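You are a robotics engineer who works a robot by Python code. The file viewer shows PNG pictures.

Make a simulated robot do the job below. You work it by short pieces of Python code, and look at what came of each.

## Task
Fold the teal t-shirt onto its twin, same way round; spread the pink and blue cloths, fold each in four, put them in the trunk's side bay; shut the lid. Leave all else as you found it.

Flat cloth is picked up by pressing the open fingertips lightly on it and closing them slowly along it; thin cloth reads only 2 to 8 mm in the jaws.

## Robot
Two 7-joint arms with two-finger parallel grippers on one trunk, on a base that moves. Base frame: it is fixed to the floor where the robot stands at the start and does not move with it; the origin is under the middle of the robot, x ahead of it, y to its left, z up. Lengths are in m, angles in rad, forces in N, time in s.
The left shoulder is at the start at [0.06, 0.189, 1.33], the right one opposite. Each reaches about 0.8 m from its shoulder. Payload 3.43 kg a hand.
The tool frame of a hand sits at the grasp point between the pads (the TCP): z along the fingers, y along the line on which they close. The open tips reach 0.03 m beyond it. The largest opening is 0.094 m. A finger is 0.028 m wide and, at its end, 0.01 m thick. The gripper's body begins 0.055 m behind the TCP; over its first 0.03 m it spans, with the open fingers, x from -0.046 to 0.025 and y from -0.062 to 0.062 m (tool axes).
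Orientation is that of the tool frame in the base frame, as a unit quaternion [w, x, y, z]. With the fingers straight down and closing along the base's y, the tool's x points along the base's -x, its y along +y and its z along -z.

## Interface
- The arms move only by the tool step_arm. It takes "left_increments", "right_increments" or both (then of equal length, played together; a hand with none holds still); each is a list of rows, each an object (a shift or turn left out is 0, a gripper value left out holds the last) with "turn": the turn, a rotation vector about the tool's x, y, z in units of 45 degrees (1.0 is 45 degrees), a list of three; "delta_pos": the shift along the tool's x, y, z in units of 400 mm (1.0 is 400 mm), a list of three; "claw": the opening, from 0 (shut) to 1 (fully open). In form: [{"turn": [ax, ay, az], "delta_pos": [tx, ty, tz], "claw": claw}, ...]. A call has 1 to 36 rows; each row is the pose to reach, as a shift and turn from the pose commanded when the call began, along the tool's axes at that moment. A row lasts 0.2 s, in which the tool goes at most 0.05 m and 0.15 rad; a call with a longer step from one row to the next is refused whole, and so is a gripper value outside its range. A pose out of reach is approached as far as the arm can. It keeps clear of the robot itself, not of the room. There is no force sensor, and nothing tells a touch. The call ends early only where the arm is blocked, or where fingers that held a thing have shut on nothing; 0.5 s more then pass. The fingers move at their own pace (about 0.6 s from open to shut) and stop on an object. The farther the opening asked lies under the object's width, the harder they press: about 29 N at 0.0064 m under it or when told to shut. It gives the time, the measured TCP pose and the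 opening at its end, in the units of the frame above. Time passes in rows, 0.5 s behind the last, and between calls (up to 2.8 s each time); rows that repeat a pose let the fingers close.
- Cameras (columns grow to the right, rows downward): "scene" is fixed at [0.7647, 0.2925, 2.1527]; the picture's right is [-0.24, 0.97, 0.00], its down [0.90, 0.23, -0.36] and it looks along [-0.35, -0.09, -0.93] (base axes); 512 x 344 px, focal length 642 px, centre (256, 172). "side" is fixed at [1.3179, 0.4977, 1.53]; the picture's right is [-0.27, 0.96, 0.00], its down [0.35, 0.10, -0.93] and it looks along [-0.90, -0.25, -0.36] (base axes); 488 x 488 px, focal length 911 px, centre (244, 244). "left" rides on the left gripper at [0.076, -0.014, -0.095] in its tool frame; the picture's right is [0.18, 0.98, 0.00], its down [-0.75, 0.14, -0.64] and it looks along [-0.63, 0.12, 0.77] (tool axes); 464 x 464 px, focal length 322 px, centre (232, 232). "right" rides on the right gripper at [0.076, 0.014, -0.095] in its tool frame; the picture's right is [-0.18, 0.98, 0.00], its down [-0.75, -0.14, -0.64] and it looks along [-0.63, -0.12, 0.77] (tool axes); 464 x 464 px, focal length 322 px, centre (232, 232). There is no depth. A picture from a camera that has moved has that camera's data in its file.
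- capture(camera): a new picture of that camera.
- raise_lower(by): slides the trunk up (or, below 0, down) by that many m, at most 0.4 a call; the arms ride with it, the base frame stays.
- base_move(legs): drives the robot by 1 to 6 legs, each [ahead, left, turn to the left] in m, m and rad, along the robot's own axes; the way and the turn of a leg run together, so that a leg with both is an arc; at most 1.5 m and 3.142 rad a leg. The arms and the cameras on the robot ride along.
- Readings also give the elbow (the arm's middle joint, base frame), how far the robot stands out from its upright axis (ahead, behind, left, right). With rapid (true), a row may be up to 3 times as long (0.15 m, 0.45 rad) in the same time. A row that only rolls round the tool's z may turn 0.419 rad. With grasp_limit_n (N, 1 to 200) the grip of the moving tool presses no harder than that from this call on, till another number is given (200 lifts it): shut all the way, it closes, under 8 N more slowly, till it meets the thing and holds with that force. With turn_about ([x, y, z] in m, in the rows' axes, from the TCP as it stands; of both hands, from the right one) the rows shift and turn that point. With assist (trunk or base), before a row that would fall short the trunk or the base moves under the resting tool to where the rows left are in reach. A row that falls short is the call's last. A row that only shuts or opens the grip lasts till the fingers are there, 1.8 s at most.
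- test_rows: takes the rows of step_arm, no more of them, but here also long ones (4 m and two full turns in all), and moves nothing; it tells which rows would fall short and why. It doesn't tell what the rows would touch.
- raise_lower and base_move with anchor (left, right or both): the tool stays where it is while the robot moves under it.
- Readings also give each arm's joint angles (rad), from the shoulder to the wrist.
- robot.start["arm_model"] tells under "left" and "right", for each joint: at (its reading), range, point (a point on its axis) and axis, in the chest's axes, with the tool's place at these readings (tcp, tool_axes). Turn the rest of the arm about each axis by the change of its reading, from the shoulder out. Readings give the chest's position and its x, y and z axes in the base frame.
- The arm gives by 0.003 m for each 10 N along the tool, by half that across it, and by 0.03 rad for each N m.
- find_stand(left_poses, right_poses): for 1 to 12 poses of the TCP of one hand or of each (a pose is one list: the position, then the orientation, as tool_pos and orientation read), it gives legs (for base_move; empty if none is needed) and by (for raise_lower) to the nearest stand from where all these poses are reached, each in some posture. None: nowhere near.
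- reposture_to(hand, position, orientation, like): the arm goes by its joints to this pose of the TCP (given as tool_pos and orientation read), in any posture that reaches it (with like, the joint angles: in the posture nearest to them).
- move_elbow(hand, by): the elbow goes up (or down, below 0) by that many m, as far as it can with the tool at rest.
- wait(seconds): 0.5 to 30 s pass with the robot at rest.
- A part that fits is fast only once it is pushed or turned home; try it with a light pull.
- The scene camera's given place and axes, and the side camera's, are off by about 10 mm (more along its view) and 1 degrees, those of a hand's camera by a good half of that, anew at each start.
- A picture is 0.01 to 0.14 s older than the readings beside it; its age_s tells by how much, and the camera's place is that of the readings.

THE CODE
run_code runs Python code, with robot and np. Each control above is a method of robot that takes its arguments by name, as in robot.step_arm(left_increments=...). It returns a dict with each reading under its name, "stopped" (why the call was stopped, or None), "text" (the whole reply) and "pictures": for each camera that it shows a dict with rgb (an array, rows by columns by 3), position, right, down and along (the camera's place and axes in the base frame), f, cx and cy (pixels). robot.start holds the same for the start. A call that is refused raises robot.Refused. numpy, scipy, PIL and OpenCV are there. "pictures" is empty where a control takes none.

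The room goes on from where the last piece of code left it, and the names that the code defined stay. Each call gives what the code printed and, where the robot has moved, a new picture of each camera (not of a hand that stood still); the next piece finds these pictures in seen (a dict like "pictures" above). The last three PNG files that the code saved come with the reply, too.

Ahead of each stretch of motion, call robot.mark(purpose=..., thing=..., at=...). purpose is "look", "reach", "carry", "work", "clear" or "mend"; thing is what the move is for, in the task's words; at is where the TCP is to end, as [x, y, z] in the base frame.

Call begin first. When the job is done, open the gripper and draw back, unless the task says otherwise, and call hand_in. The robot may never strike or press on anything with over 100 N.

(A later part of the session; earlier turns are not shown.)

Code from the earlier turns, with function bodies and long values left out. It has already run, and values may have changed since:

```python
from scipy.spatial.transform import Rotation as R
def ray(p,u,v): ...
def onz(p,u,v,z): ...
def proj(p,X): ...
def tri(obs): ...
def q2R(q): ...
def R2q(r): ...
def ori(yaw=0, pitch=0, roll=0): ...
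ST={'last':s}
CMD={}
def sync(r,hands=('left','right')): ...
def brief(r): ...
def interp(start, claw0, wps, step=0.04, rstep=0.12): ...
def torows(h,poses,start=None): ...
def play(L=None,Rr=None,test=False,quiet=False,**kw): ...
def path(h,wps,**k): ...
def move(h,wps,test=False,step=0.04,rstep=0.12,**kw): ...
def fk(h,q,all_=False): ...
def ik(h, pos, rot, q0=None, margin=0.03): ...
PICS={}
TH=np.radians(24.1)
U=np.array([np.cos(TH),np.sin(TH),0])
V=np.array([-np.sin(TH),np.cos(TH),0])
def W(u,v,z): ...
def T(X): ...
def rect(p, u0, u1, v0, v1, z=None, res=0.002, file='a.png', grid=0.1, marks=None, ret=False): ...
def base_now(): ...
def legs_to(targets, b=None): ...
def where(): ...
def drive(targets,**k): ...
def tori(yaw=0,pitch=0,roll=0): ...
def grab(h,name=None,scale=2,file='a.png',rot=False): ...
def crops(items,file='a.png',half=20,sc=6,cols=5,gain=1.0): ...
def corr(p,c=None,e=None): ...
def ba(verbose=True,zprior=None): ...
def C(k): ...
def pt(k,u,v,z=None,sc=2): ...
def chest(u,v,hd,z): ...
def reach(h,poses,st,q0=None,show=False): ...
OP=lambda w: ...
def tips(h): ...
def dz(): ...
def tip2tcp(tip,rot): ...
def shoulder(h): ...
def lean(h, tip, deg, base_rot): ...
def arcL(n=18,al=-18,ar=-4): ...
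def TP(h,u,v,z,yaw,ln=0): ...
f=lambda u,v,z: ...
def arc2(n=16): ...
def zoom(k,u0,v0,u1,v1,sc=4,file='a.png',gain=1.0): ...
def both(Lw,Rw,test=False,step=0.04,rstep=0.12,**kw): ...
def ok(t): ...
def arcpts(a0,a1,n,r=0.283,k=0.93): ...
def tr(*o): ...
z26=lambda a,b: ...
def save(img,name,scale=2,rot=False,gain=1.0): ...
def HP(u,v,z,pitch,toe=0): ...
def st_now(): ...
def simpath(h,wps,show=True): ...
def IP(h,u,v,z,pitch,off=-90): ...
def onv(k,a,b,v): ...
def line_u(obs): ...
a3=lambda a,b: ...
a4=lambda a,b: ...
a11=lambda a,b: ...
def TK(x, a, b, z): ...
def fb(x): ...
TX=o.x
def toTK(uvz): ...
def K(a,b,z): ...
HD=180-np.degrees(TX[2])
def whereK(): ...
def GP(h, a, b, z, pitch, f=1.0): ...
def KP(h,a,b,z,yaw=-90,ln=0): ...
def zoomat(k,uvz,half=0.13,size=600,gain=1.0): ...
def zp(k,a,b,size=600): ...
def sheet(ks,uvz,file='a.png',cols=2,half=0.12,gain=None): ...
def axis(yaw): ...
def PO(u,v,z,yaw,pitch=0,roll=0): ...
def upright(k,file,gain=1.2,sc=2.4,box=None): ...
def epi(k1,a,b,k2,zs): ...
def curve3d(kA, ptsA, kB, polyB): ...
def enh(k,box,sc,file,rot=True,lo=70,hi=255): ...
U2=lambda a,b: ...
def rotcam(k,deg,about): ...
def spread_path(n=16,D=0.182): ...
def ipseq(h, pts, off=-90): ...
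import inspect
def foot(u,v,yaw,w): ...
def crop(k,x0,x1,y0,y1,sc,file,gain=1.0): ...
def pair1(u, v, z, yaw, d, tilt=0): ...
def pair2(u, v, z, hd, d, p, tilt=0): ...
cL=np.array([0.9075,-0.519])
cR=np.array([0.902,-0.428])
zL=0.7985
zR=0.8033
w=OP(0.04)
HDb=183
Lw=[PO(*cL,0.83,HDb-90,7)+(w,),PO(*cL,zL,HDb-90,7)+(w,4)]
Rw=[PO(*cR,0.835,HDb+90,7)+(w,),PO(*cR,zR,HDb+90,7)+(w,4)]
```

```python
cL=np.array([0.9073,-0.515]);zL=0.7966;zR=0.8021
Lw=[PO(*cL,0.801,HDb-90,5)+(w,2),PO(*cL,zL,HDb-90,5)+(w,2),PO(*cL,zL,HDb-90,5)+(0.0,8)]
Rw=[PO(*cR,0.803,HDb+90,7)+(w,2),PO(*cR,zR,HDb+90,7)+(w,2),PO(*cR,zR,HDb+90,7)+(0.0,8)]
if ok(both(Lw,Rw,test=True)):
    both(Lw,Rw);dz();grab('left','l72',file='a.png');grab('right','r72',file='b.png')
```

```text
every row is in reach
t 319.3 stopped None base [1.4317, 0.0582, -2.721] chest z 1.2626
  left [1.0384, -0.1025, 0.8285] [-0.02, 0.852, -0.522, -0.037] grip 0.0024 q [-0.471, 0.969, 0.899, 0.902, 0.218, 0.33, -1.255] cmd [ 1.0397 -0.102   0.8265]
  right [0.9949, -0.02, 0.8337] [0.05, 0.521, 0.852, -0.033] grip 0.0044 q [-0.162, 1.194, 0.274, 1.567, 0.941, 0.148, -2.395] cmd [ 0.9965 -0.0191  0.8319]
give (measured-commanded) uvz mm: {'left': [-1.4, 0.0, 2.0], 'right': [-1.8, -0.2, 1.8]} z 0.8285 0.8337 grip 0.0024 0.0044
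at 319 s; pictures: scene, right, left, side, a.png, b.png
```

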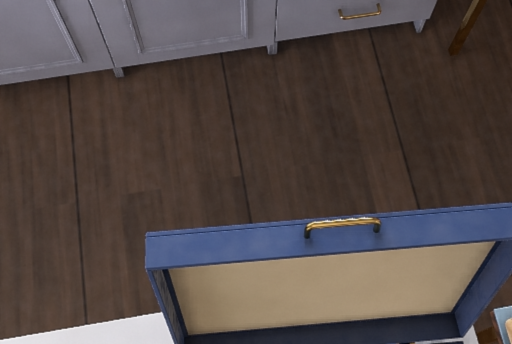

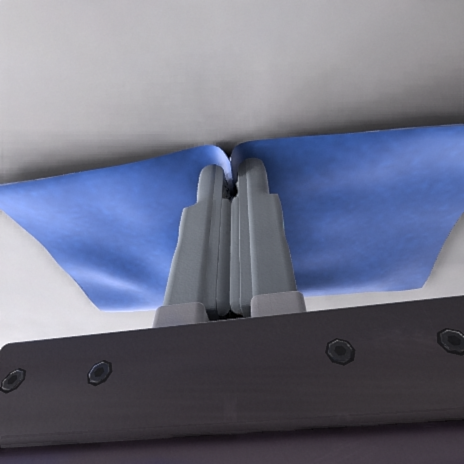

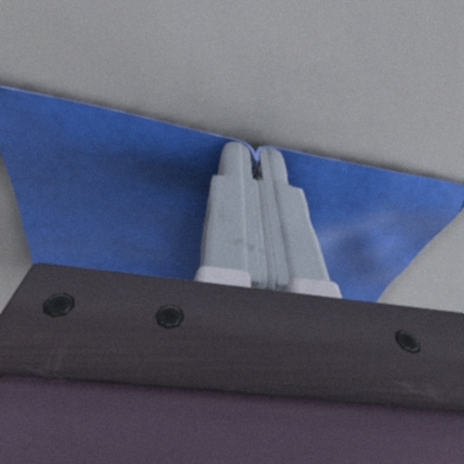

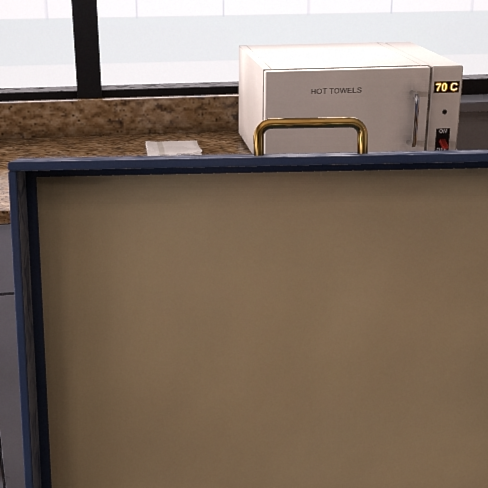

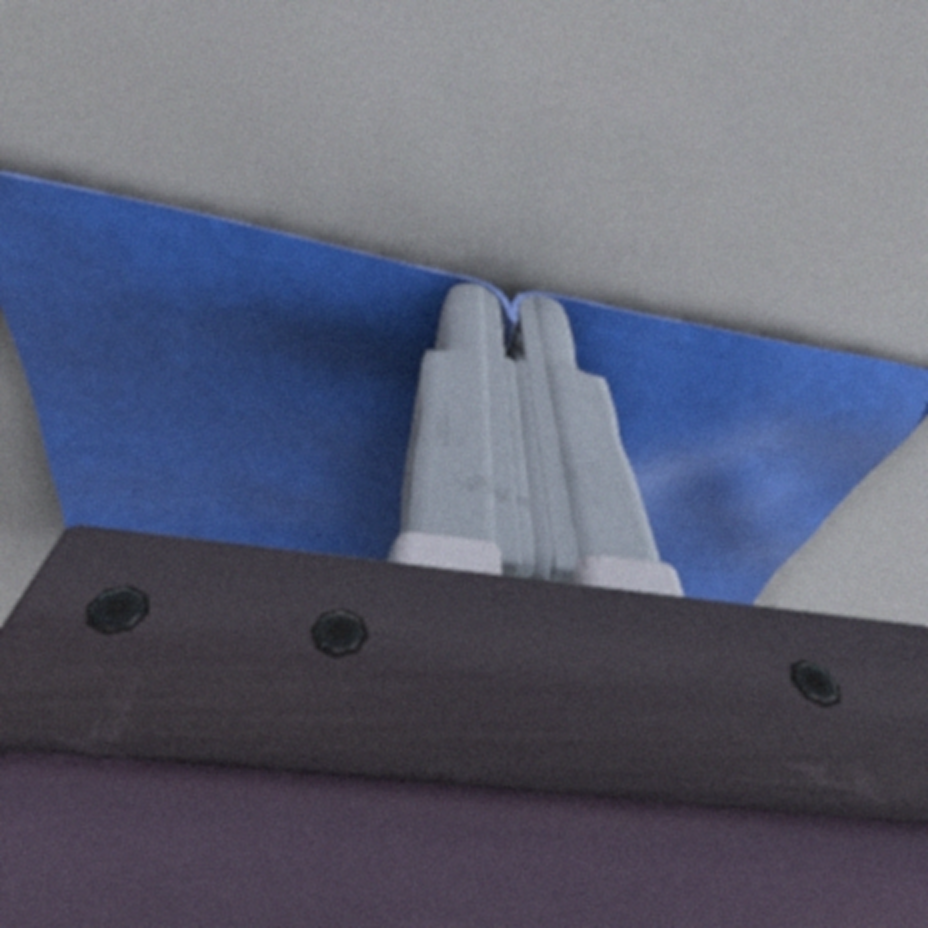

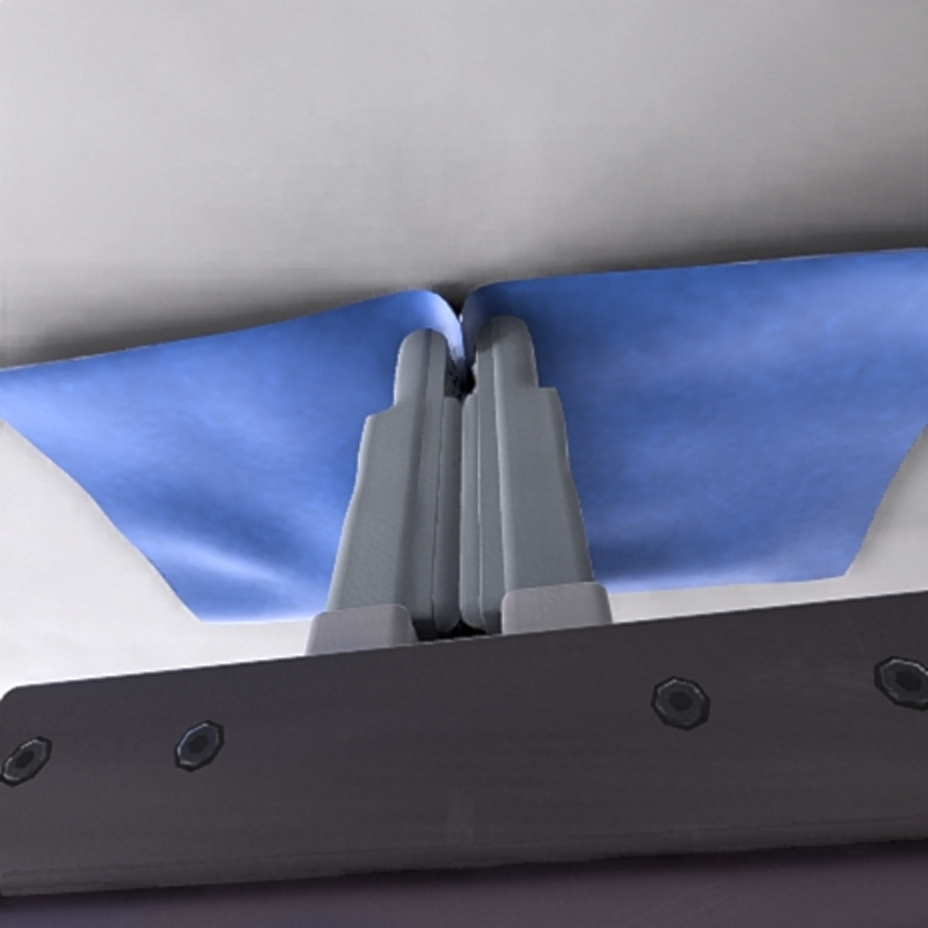

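```python
acc=np.mean([robot.capture(camera='left')['pictures']['left']['rgb'].astype(np.float32) for i in range(6)],0)
PICS['l72a']=dict(PICS['l72']);PICS['l72a']['rgb']=acc.astype(np.uint8)
crop('l72a',200,320,120,200,8,'a.png',1.5);crop('l72a',300,464,140,320,5,'b.png',1.5)
rect(C('l72a'),0.76,1.05,-0.56,-0.38,z=0.80,res=0.0003,grid=0.02,file='c.png')
```

```text
at 319 s; pictures: a.png, b.png, c.png
```

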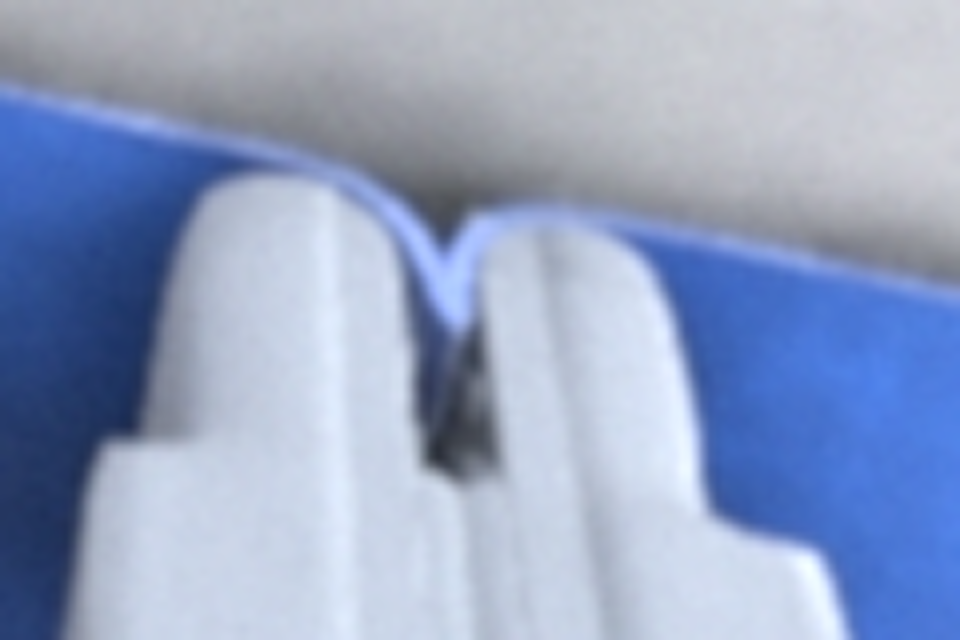

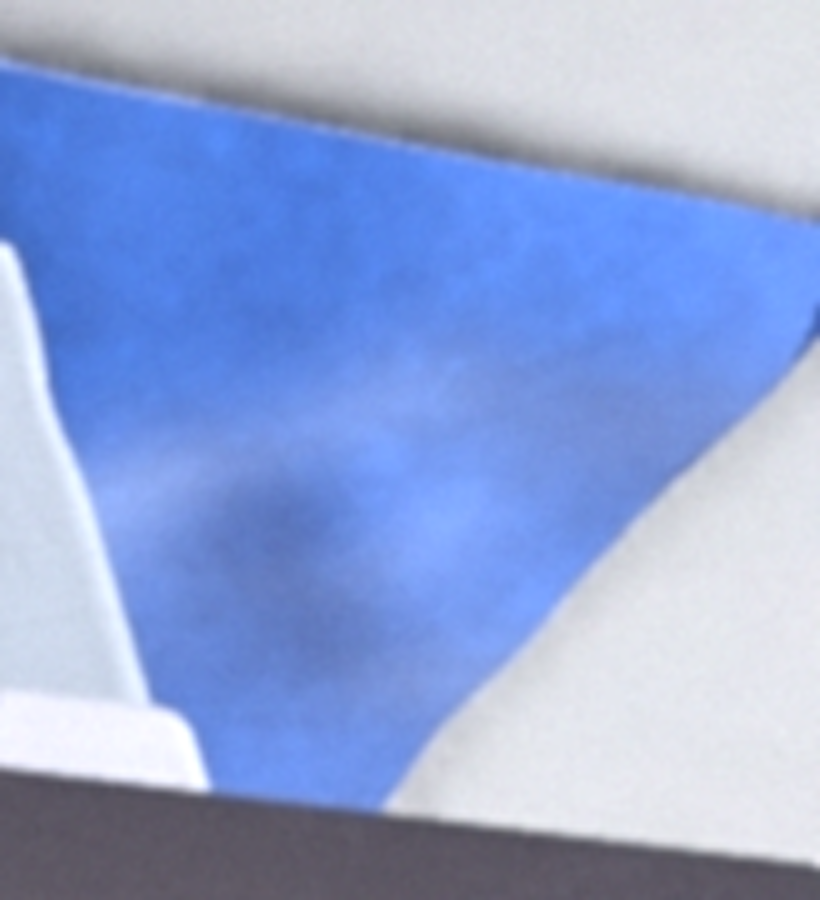

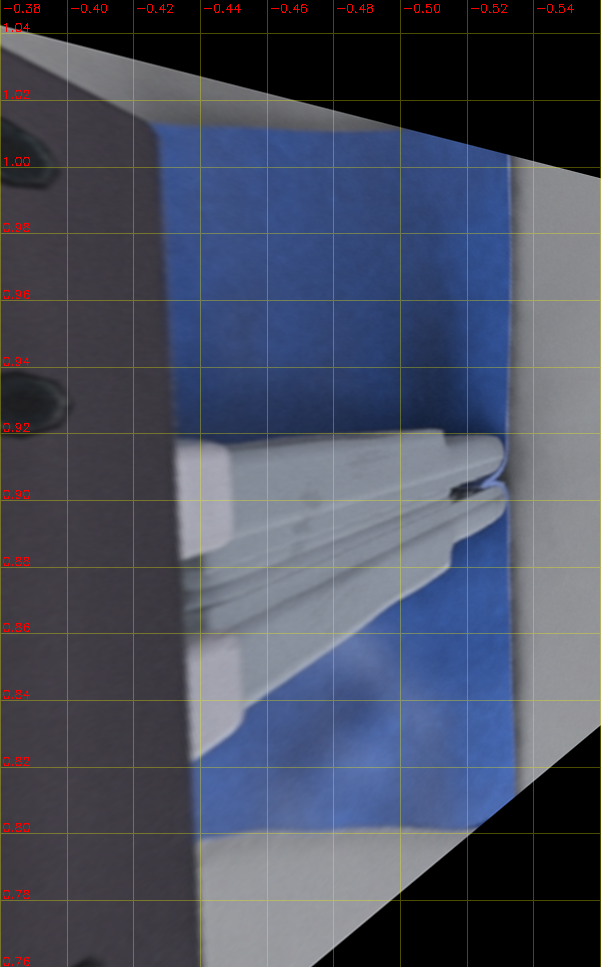

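```python
robot.mark(purpose='work',thing='blue cloth: fold in four',at=[float(x) for x in W(0.905,-0.515,0.97)])
def up(h,d): return (CMD[h][0]+np.array(d),CMD[h][1])
Lw=[up('left',[0,0,0.03])+(0.0,2),up('left',[0,0,0.14])+(0.0,5)];Rw=[up('right',[0,0,0.03])+(0.0,2),up('right',[0,0,0.139])+(0.0,5)]
if ok(both(Lw,Rw,test=True)):
    both(Lw,Rw);dz();grab('left','l73',file=None);grab('right','r73',file=None);crop('l73',150,350,0,200,4.5,'a.png',1.4);crop('r73',130,330,0,200,4.5,'b.png',1.0)
```

```text
every row is in reach
t 321.3 stopped None base [1.4317, 0.0582, -2.721] chest z 1.2627
  left [1.0382, -0.1021, 0.9658] [-0.021, 0.852, -0.522, -0.037] grip 0.0024 q [-0.471, 0.487, 0.963, 1.168, 0.152, 0.483, -1.18] cmd [ 1.0397 -0.102   0.9665]
  right [0.9948, -0.0196, 0.9705] [0.052, 0.521, 0.851, -0.033] grip 0.0044 q [-0.161, 0.867, 0.087, 1.937, 0.489, 0.262, -1.934] cmd [ 0.9965 -0.0191  0.9709]
give (measured-commanded) uvz mm: {'left': [-1.4, 0.5, -0.7], 'right': [-1.7, 0.3, -0.4]} z 0.9658 0.9705 grip 0.0024 0.0044
at 321 s; pictures: scene, right, left, side, a.png, b.png
```

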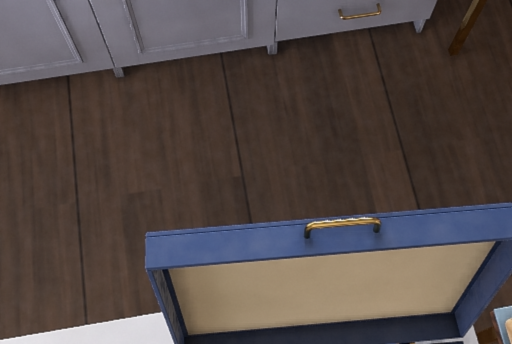

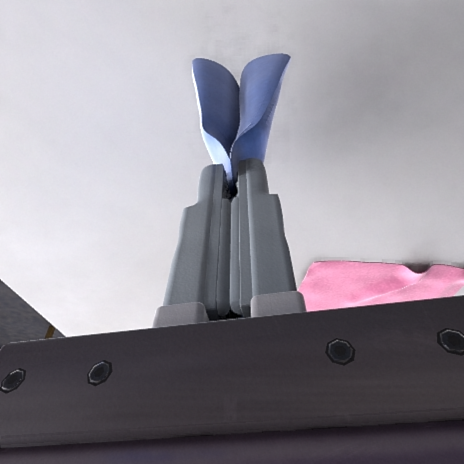

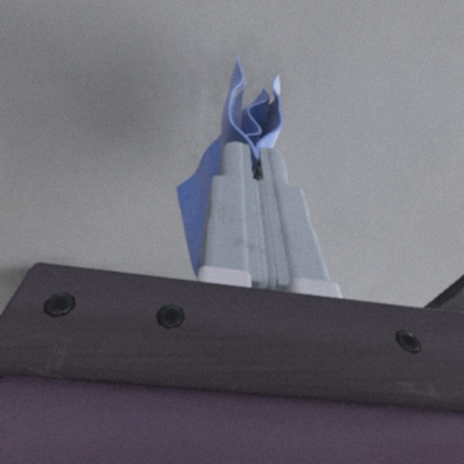

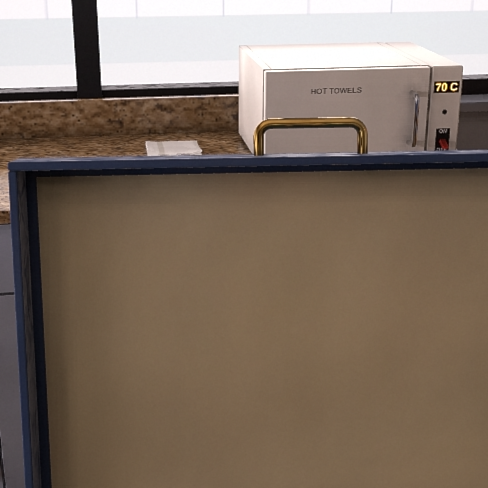

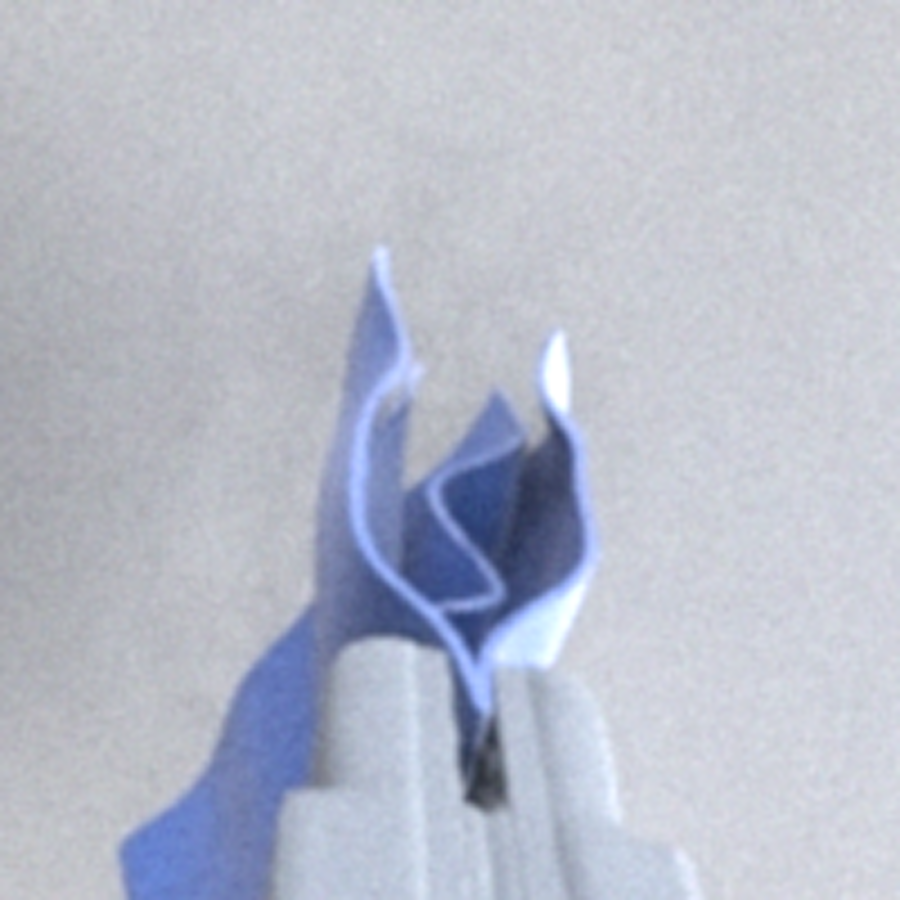

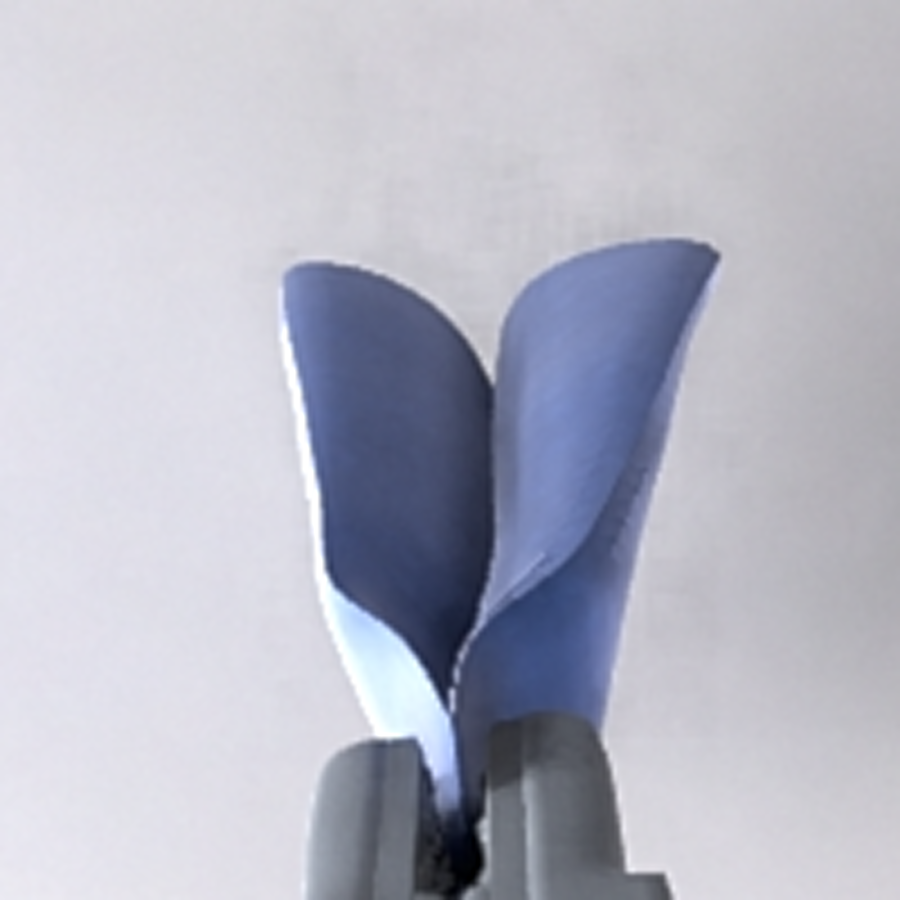

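```python
def setpair():
    tp={h:CMD[h][0]+CMD[h][1].apply([0,0,0.03]) for h in CMD}
    e=tp['right']-tp['left'];c=(tp['right']+tp['left'])/2;c[2]=tp['right'][2]
    ang=np.arctan2(e[1],e[0])+np.pi/2;Q=R.from_rotvec([0,0,ang])
    ST['pair']={h:(Q.inv().apply(CMD[h][0]-c),Q.inv()*CMD[h][1]) for h in CMD}
    print('pair',T(c).round(4),'hd',round(np.degrees(ang-TH)%360,1))
def rigid(c,hd,tilt):
    Q=R.from_rotvec([0,0,TH+np.radians(hd)])*R.from_rotvec([0,-np.radians(tilt),0])
    return [(np.array(c)+Q.apply(ST['pair'][h][0]),Q*ST['pair'][h][1]) for h in('left','right')]
def rel(pose,stand):
    b=base_now();Q=R.from_rotvec([0,0,b[2]-(TH+np.radians(stand[2]))])
    return (np.array([b[0],b[1],0])+Q.apply(pose[0]-W(stand[0],stand[1],0)),Q*pose[1])
setpair()
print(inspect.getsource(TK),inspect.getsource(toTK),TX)
def bayseq(a0,b=0.45): return [(a0+0.07,b,1.03,22,1),(a0+0.093,b,0.945,35,4),(a0+0.078,b,0.92,35,2),(a0+0.053,b,0.895,33,2),(a0+0.026,b,0.86,29,3),(a0,b,0.83,23,3)]
for stand in [(1.32,0.04,HD),(1.32,0.04,165),(1.33,0.08,HD)]:
  print(stand,toTK([stand[0],stand[1],0]))
  for a0 in (0.262,0.095):
    P=[[rel(x,stand) for x in rigid(TK(TX,a,b,z),HD,t)] for a,b,z,t,n in bayseq(a0)]
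    both([p[0]+(0.0,) for p in P],[p[1]+(0.0,) for p in P],test=True)
```

```text
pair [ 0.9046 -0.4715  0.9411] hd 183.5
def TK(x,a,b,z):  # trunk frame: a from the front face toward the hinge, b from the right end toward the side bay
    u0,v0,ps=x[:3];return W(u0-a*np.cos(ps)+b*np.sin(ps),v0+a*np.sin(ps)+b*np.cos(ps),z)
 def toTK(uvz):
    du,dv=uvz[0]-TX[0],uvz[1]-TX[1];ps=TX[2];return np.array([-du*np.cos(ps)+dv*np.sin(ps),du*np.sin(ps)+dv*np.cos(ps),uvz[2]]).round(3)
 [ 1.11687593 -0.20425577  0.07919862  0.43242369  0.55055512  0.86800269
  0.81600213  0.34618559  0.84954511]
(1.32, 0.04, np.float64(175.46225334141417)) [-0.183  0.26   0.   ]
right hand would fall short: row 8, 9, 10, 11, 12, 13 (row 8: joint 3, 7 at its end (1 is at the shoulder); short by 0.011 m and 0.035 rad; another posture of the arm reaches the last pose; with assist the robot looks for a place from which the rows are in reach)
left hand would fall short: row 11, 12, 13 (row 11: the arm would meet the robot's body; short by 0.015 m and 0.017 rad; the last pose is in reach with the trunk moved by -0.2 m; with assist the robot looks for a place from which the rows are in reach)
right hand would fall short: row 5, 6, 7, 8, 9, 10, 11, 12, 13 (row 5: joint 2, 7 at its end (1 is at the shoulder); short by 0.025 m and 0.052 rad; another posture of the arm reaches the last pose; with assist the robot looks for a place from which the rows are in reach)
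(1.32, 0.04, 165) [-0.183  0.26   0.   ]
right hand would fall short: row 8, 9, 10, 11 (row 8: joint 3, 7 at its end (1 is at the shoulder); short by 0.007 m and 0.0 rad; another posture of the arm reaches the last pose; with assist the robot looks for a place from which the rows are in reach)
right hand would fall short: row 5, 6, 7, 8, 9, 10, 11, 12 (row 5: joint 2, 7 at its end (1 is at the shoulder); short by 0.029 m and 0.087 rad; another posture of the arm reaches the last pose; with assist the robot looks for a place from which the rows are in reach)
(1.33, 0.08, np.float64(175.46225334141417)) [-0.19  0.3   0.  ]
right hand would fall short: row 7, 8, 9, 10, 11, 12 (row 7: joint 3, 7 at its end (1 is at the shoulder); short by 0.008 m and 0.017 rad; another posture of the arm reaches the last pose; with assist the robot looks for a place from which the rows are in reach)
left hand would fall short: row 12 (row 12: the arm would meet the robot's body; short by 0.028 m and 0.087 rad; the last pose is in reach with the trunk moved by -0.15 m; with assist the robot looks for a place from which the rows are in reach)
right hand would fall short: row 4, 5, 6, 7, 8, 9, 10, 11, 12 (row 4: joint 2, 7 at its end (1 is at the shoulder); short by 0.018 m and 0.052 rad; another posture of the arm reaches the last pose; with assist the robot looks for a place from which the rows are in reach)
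at 322 s; pictures: scene, side
```

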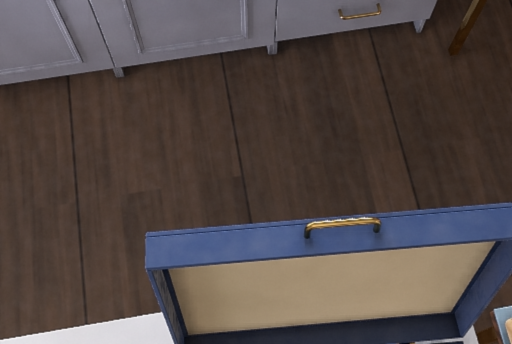

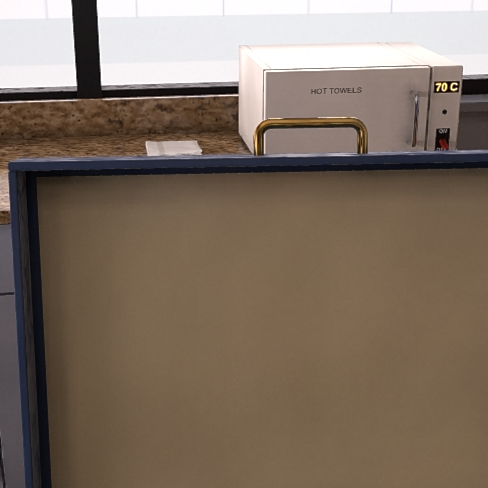

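```python
for stand,a0 in [((1.50,0.05,HD),0.262),((1.55,0.10,HD),0.262),((1.58,0.14,HD),0.262),((1.56,0.10,168),0.262),((1.72,0.14,HD),0.095),((1.68,0.14,HD),0.095)]:
    print(stand,a0,toTK([stand[0],stand[1],0]),end=' ')
    P=[[rel(x,stand) for x in rigid(TK(TX,a,b,z),HD,t)] for a,b,z,t,n in bayseq(a0)]
    both([p[0]+(0.0,) for p in P],[p[1]+(0.0,) for p in P],test=True)
print(list(PICS.keys()))
```

```text
(1.5, 0.05, np.float64(175.46225334141417)) 0.262 [-0.362  0.284  0.   ] left hand would fall short: row 8, 9, 10, 11, 12 (row 8: joint 6 at its end (1 is at the shoulder); short by 0.034 m and 0.052 rad; the last pose is in reach with the trunk moved by -0.05 m; with assist the robot looks for a place from which the rows are in reach)
(1.55, 0.1, np.float64(175.46225334141417)) 0.262 [-0.408  0.338  0.   ] left hand would fall short: row 8, 9, 10, 11, 12, 13, 14, 15, 16, 17 (row 8: joint 6 at its end (1 is at the shoulder); short by 0.025 m and 0.035 rad; the last pose is in reach with the trunk moved by -0.05 m; with assist the robot looks for a place from which the rows are in reach)
(1.58, 0.14, np.float64(175.46225334141417)) 0.262 [-0.434  0.38   0.   ] left hand would fall short: row 8, 9, 10, 11, 12, 13, 14, 15, 16, 17 (row 8: joint 6 at its end (1 is at the shoulder); short by 0.039 m and 0.035 rad; the last pose is in reach with the trunk moved by -0.1 m; with assist the robot looks for a place from which the rows are in reach)
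right hand would fall short: row 9, 10, 11, 12, 13 (row 9: joint 6 at its end (1 is at the shoulder); short by 0.035 m and 0.035 rad; another posture of the arm reaches the last pose; with assist the robot looks for a place from which the rows are in reach)
(1.56, 0.1, 168) 0.262 [-0.418  0.338  0.   ] left hand would fall short: row 9, 10, 11, 12, 13 (row 9: joint 6 at its end (1 is at the shoulder); short by 0.039 m and 0.035 rad; another posture of the arm reaches the last pose; with assist the robot looks for a place from which the rows are in reach)
right hand would fall short: row 8, 9, 10, 11, 12, 13 (row 8: joint 6 at its end (1 is at the shoulder); short by 0.007 m and 0.0 rad; another posture of the arm reaches the last pose; with assist the robot looks for a place from which the rows are in reach)
(1.72, 0.14, np.float64(175.46225334141417)) 0.095 [-0.574  0.391  0.   ] left hand would fall short: row 8, 9, 10, 11, 12 (row 8: joint 6 at its end (1 is at the shoulder); short by 0.036 m and 0.035 rad; another posture of the arm reaches the last pose; with assist the robot looks for a place from which the rows are in reach)
(1.68, 0.14, np.float64(175.46225334141417)) 0.095 [-0.534  0.388  0.   ] every row is in reach
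['o1', 'r2', 'l2', 'l3', 'r3', 'r0', 'l0', 'l4', 'r4', 'l5', 'r5', 'l6', 'r6', 'l7', 'r7', 'l8', 'r8', 'l9', 'r9', 'r10', 'l11', 'r11', 'l12', 'r12', 'l13', 'r13', 'r14', 'r15', 'r16', 'r17', 'r18', 'l19', 'r19', 'l20', 'r20', 'l21', 'r21', 'l22', 'r22', 'l23', 'r23', 'l24', 'r24', 'l25', 'r25', 'l26', 'r26', 'l27', 'r27', 'l28', 'r28', 'l29', 'r29', 'l30', 'r30', 'l31', 'r31', 'l32', 'r32', 'l33', 'r33', 'l34', 'r34', 'l35', 'r35', 'l36', 'r36', 'l37', 'r37', 'l38', 'r38', 'l39', 'r39', 'l40', 'r40', 'l41', 'r41', 'r42', 'l43', 'r43', 'l44', 'r44', 'l45', 'r45', 'l46', 'r46', 'l47', 'r47', 'l48', 'l49', 'l50', 'r50', 'l51', 'r51', 'r52', 'l53', 'r53', 'l54', 'r54', 'l55', 'r55', 's55', 'l56', 'r56', 'l57', 'r57', 'l58', 'r58', 'l59', 'r59', 'l60', 'r60', 'l61', 'r61', 'l62', 'r62', 'l63', 'r63', 'l64', 'r64', 'l65', 'r65', 'l66', 'r66', 'l67', 'r67', 'l68', 'r68', 'l69', 'r69', 'l70', 'r70', 'l71', 'r71', 'l72', 'r72', 'l72a', 'l73', 'r73']
at 322 s; pictures: scene, side
```

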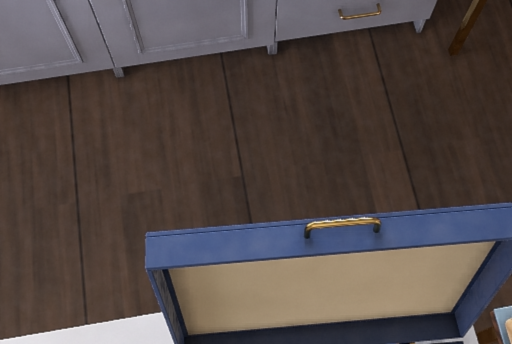

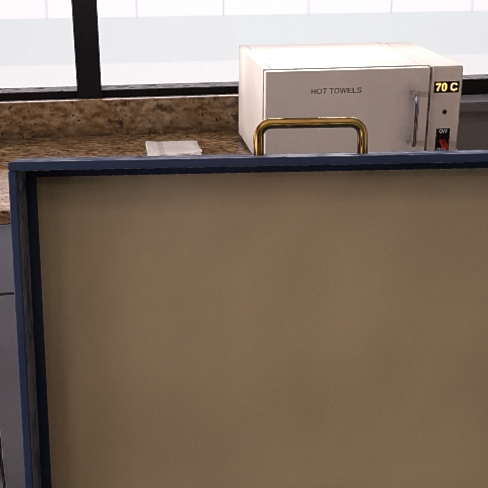

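```python
def bayseq(a0,b=0.45): return [(a0+0.05,b,1.03,25,1),(a0+0.088,b,0.945,35,4),(a0+0.078,b,0.92,35,2),(a0+0.053,b,0.895,33,2),(a0+0.026,b,0.86,29,3),(a0,b,0.83,23,3)]
for stand,a0 in [((1.47,0.04,HD),0.258),((1.45,0.04,HD),0.258),((1.43,0.04,HD),0.258),((1.41,0.04,HD),0.258)]:
    print(stand,a0,toTK([stand[0],stand[1],0]),end=' ')
    P=[[rel(x,stand) for x in rigid(TK(TX,a,b,z),HD,t)] for a,b,z,t,n in bayseq(a0)]
    both([p[0]+(0.0,) for p in P],[p[1]+(0.0,) for p in P],test=True)
# which old pictures see a leg below a table corner?
for k,p in PICS.items():
    try: c=C(k)
    except Exception: continue
    for nm,(u,v) in dict(FR=(1.28,0.38),BR=(0.60,0.38),FL=(1.28,-1.2),BL=(0.6,-1.2)).items():
        X=W(u,v,0.3);D_=X-c['position'];zz=D_@c['along']
        if zz>0.1:
            x=c['cx']+c['f']*(D_@c['right'])/zz;y=c['cy']+c['f']*(D_@c['down'])/zz
            t=(c['position'][2]-0.76)/(c['position'][2]-0.3);q=T(c['position']+t*D_)
            if 0<x<464 and 0<y<290 and not(0.56<q[0]<1.323 and -1.24<q[1]<0.42): print(k,nm,round(x),round(y))
```

```text
(1.47, 0.04, np.float64(175.46225334141417)) 0.258 [-0.333  0.271  0.   ] every row is in reach
(1.45, 0.04, np.float64(175.46225334141417)) 0.258 [-0.313  0.27   0.   ] every row is in reach
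(1.43, 0.04, np.float64(175.46225334141417)) 0.258 [-0.293  0.268  0.   ] every row is in reach
(1.41, 0.04, np.float64(175.46225334141417)) 0.258 [-0.273  0.267  0.   ] every row is in reach
o1 BL 60 39
r0 BR 452 1
r0 BL 72 249
l0 BR 298 64
l25 FL 230 206
l30 FL 180 191
r30 FL 217 131
r31 FR 120 138
r32 FR 111 155
r32 BR 50 2
r33 FR 114 153
l34 FL 59 157
r34 FL 46 171
l35 FL 208 128
r35 FL 195 106
at 322 s; pictures: scene, side
```

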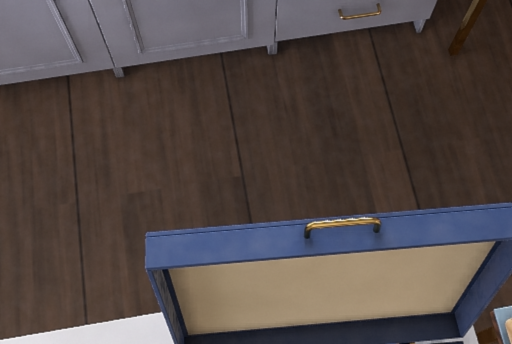

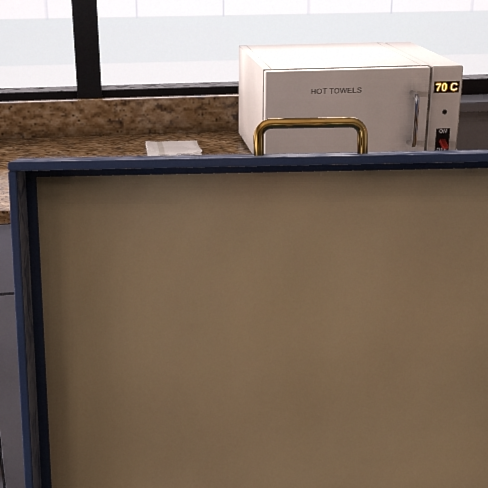

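```python
save(PICS['r31']['rgb'],'a.png',2);save(PICS['r33']['rgb'],'b.png',2);save(PICS['r30']['rgb'],'c.png',2)
for k in('r31','r33','r30'): print(k,T(PICS[k]['position']).round(2))
```

```text
r31 [ 1.04 -1.46  0.8 ]
r33 [ 1.01 -1.38  0.8 ]
r30 [ 1.01 -1.36  0.99]
at 322 s; pictures: a.png, b.png, c.png
```

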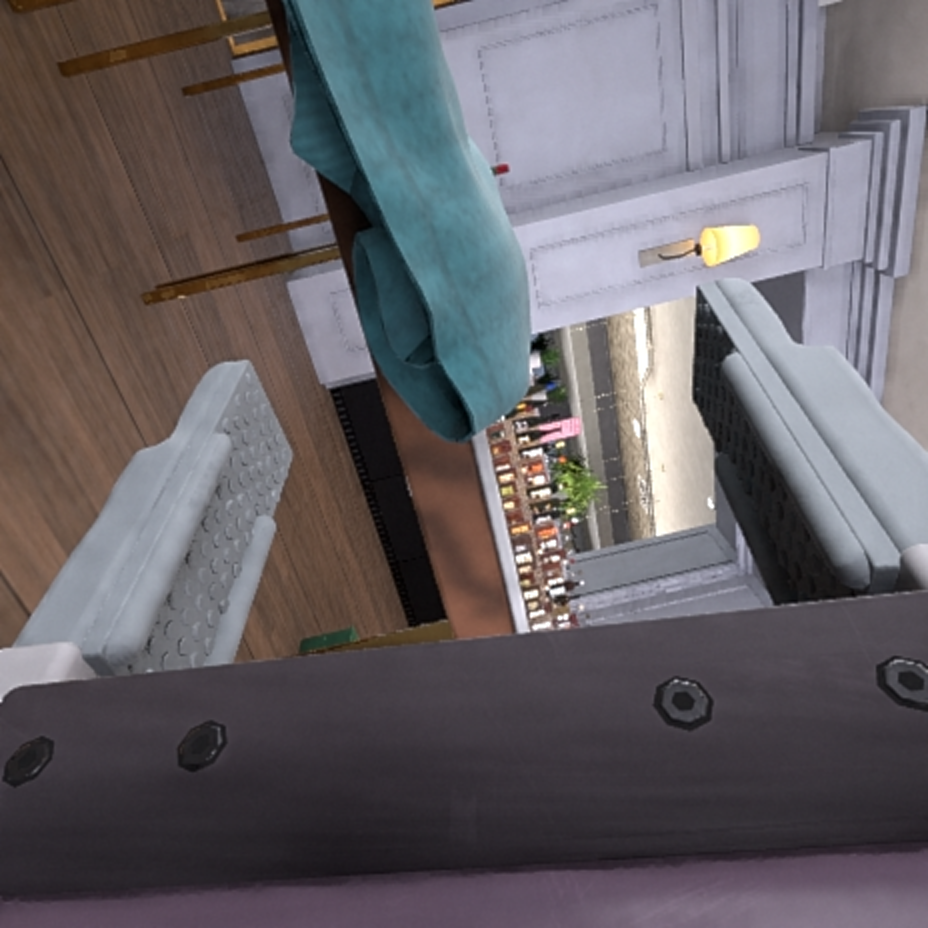

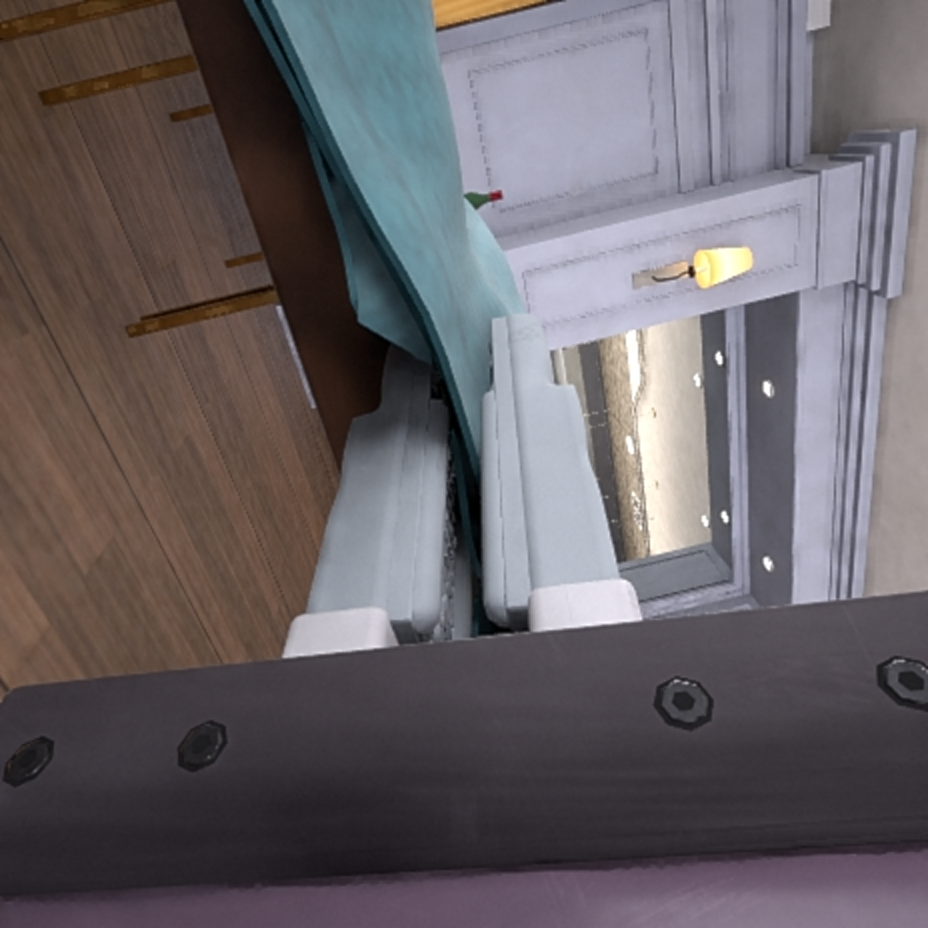

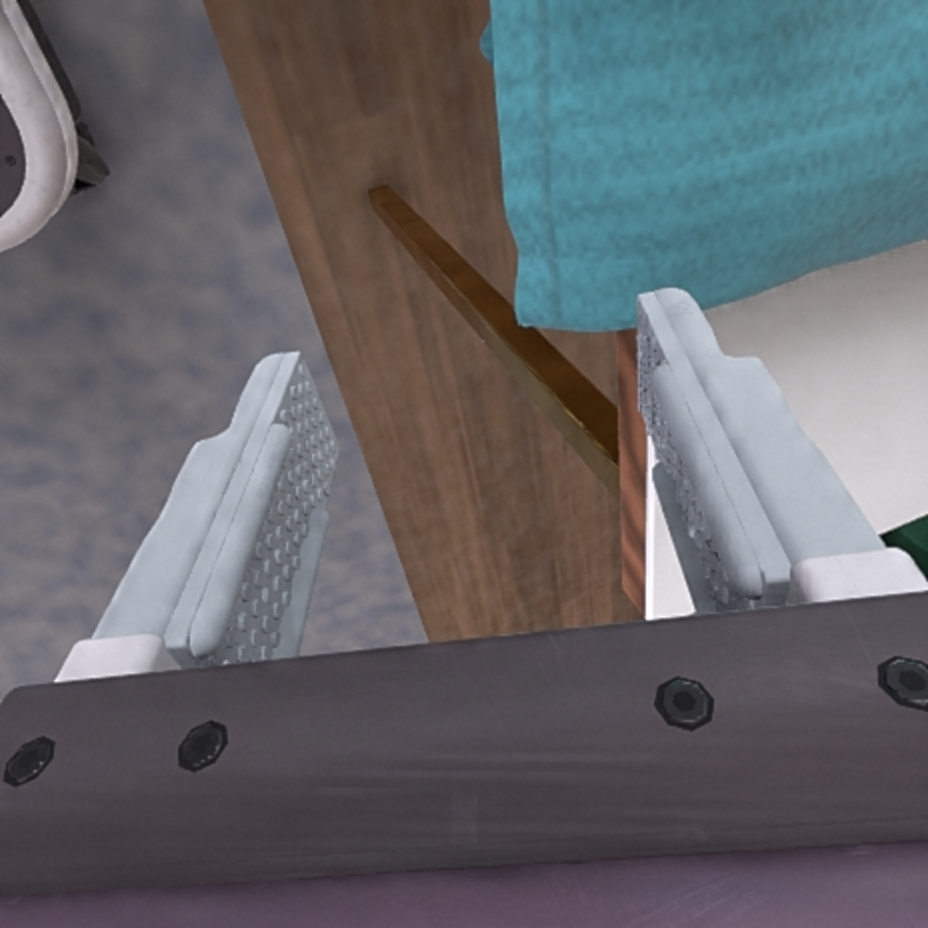

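```python
print(pt('r30',378,192,0.0),pt('r31',145,298,0.0),pt('r31',240,238,0.0),pt('r31',62,70,0.0),pt('r33',130,330,0.0))
```

```text
[ 1.273 -1.192 -0.   ] [1.29  0.455 0.   ] [1.299 1.696 0.   ] [0.719 0.56  0.   ] [1.292 0.458 0.   ]
at 322 s; pictures: none, as the robot has not moved
```

```python
stand=(1.44,0.06,HD)
robot.mark(purpose='carry',thing='blue cloth to the side bay',at=[float(x) for x in TK(TX,0.258,0.407,0.857)])
P=[rel(x,stand) for x in rigid(TK(TX,0.24,0.45,1.04),HD,12)]
print([T(p[0]).round(3) for p in P])
mid=rigid(W(0.885,-0.445,1.0),181,5)
Lw=[mid[0]+(0.0,2),P[0]+(0.0,3)];Rw=[mid[1]+(0.0,2),P[1]+(0.0,3)]
if ok(both(Lw,Rw,test=True)):
    both(Lw,Rw,quiet=True);drive([stand]);whereK()
    grab('left','l74',file='a.png');grab('right','r74',file='b.png')
```

```text
[array([ 0.795, -0.417,  1.065]), array([ 0.796, -0.323,  1.069])]
every row is in reach
[[-0.086 -0.596 -0.079]]
None
base u,v,hd [1.442 0.053] -185.4 chest z 1.2624
  left uvz [0.9208 0.2173 1.0637] grip 0.0024
  right uvz [0.9296 0.3098 1.0684] grip 0.0044
base abh [-0.304  0.282] -0.8
left tip abz [0.235 0.407 1.034] 0.0024
right tip abz [0.234 0.494 1.039] 0.0044
at 329 s; pictures: scene, right, left, side, a.png, b.png
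```

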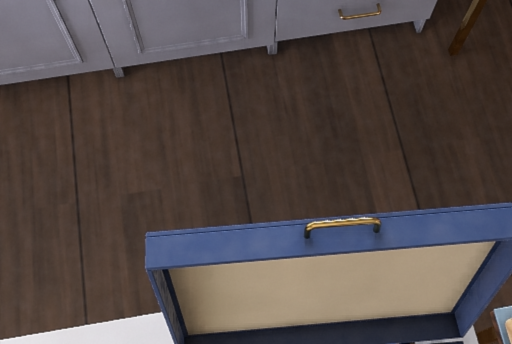

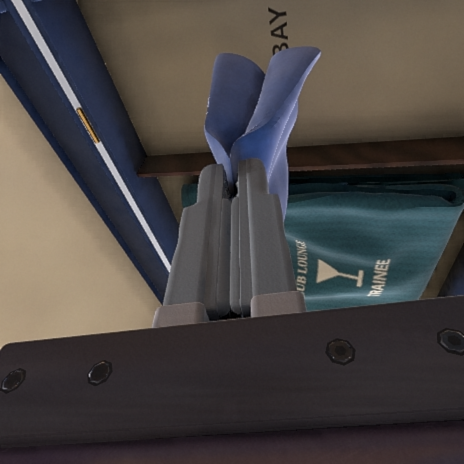

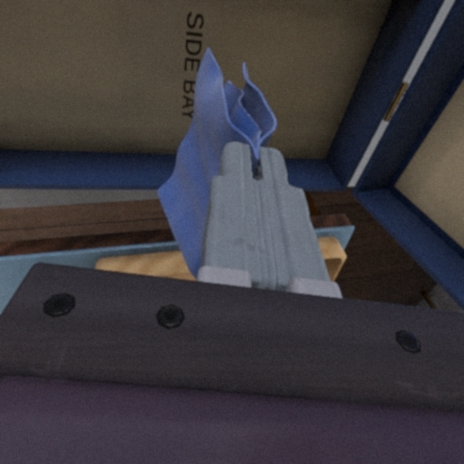

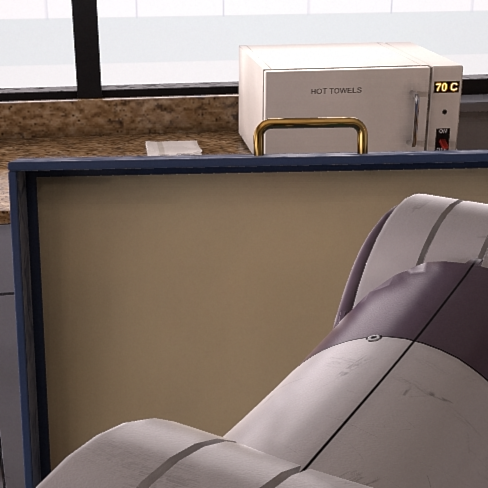

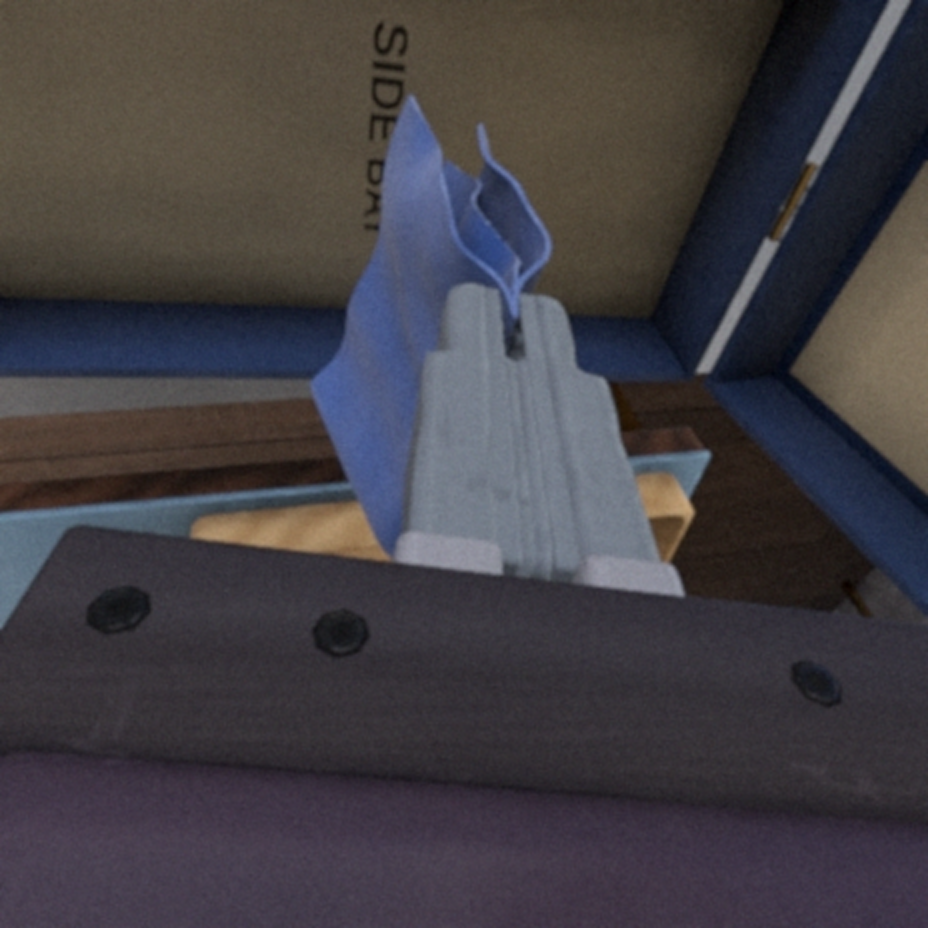

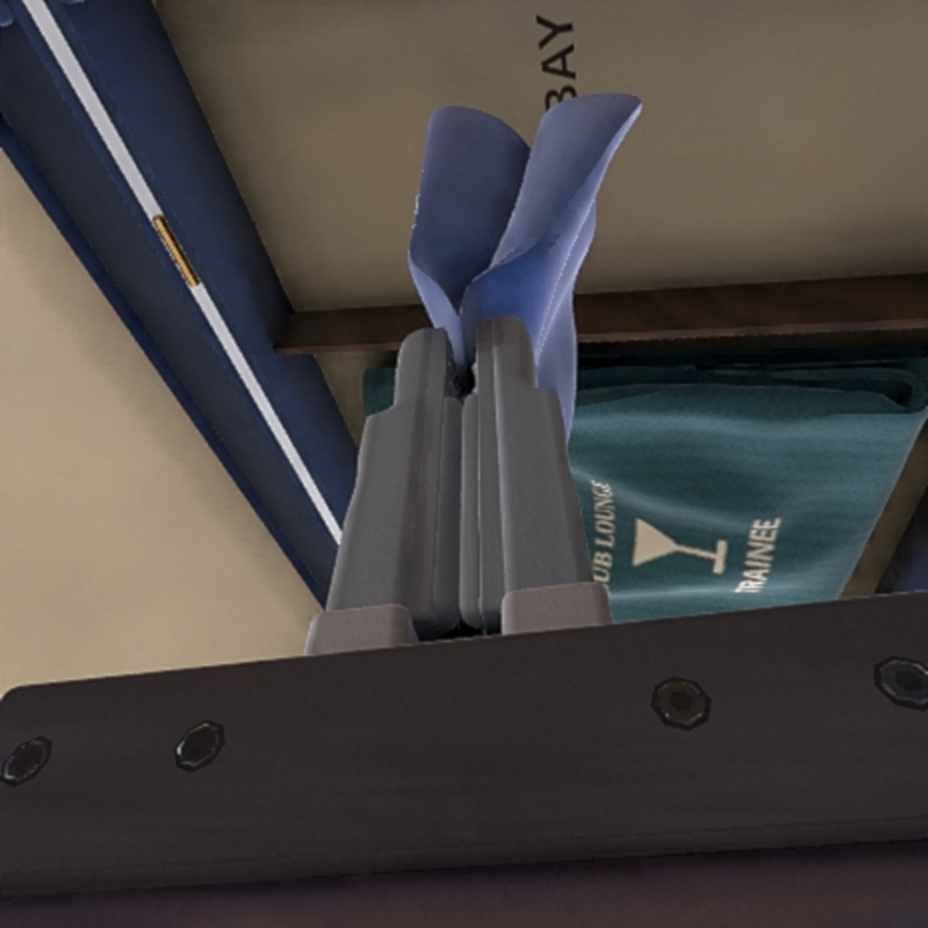

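```python
for nm,k,x,y,z in [('Rwall foot','l74',20,298,0.806),('back corner foot','l74',655,320,0.806),('R rim outer','l74',20,377,0.868),('R rim outer back','l74',700,377,0.868),('div foot back','r74',292,313,0.806),('div foot','r74',920,274,0.806),('div top back','r74',278,349,0.85),('div top','r74',920,316,0.85),('back foot','r74',160,5,0.806)]:
    print(nm,toTK(pt(k,x,y,z)))
# label letters seen by both
rect(C('l74'),0.68,1.15,0.1,0.42,z=0.806,res=0.0006,grid=0.05,file='a.png');rect(C('r74'),0.68,1.15,0.1,0.42,z=0.806,res=0.0006,grid=0.05,file='b.png')
```

```text
Rwall foot [0.044 0.544 0.806]
back corner foot [0.426 0.544 0.806]
R rim outer [0.059 0.549 0.868]
R rim outer back [0.431 0.545 0.868]
div foot back [0.433 0.36  0.806]
div foot [0.058 0.359 0.806]
div top back [0.424 0.363 0.85 ]
div top [0.07  0.364 0.85 ]
back foot [0.427 0.539 0.806]
at 329 s; pictures: a.png, b.png
```

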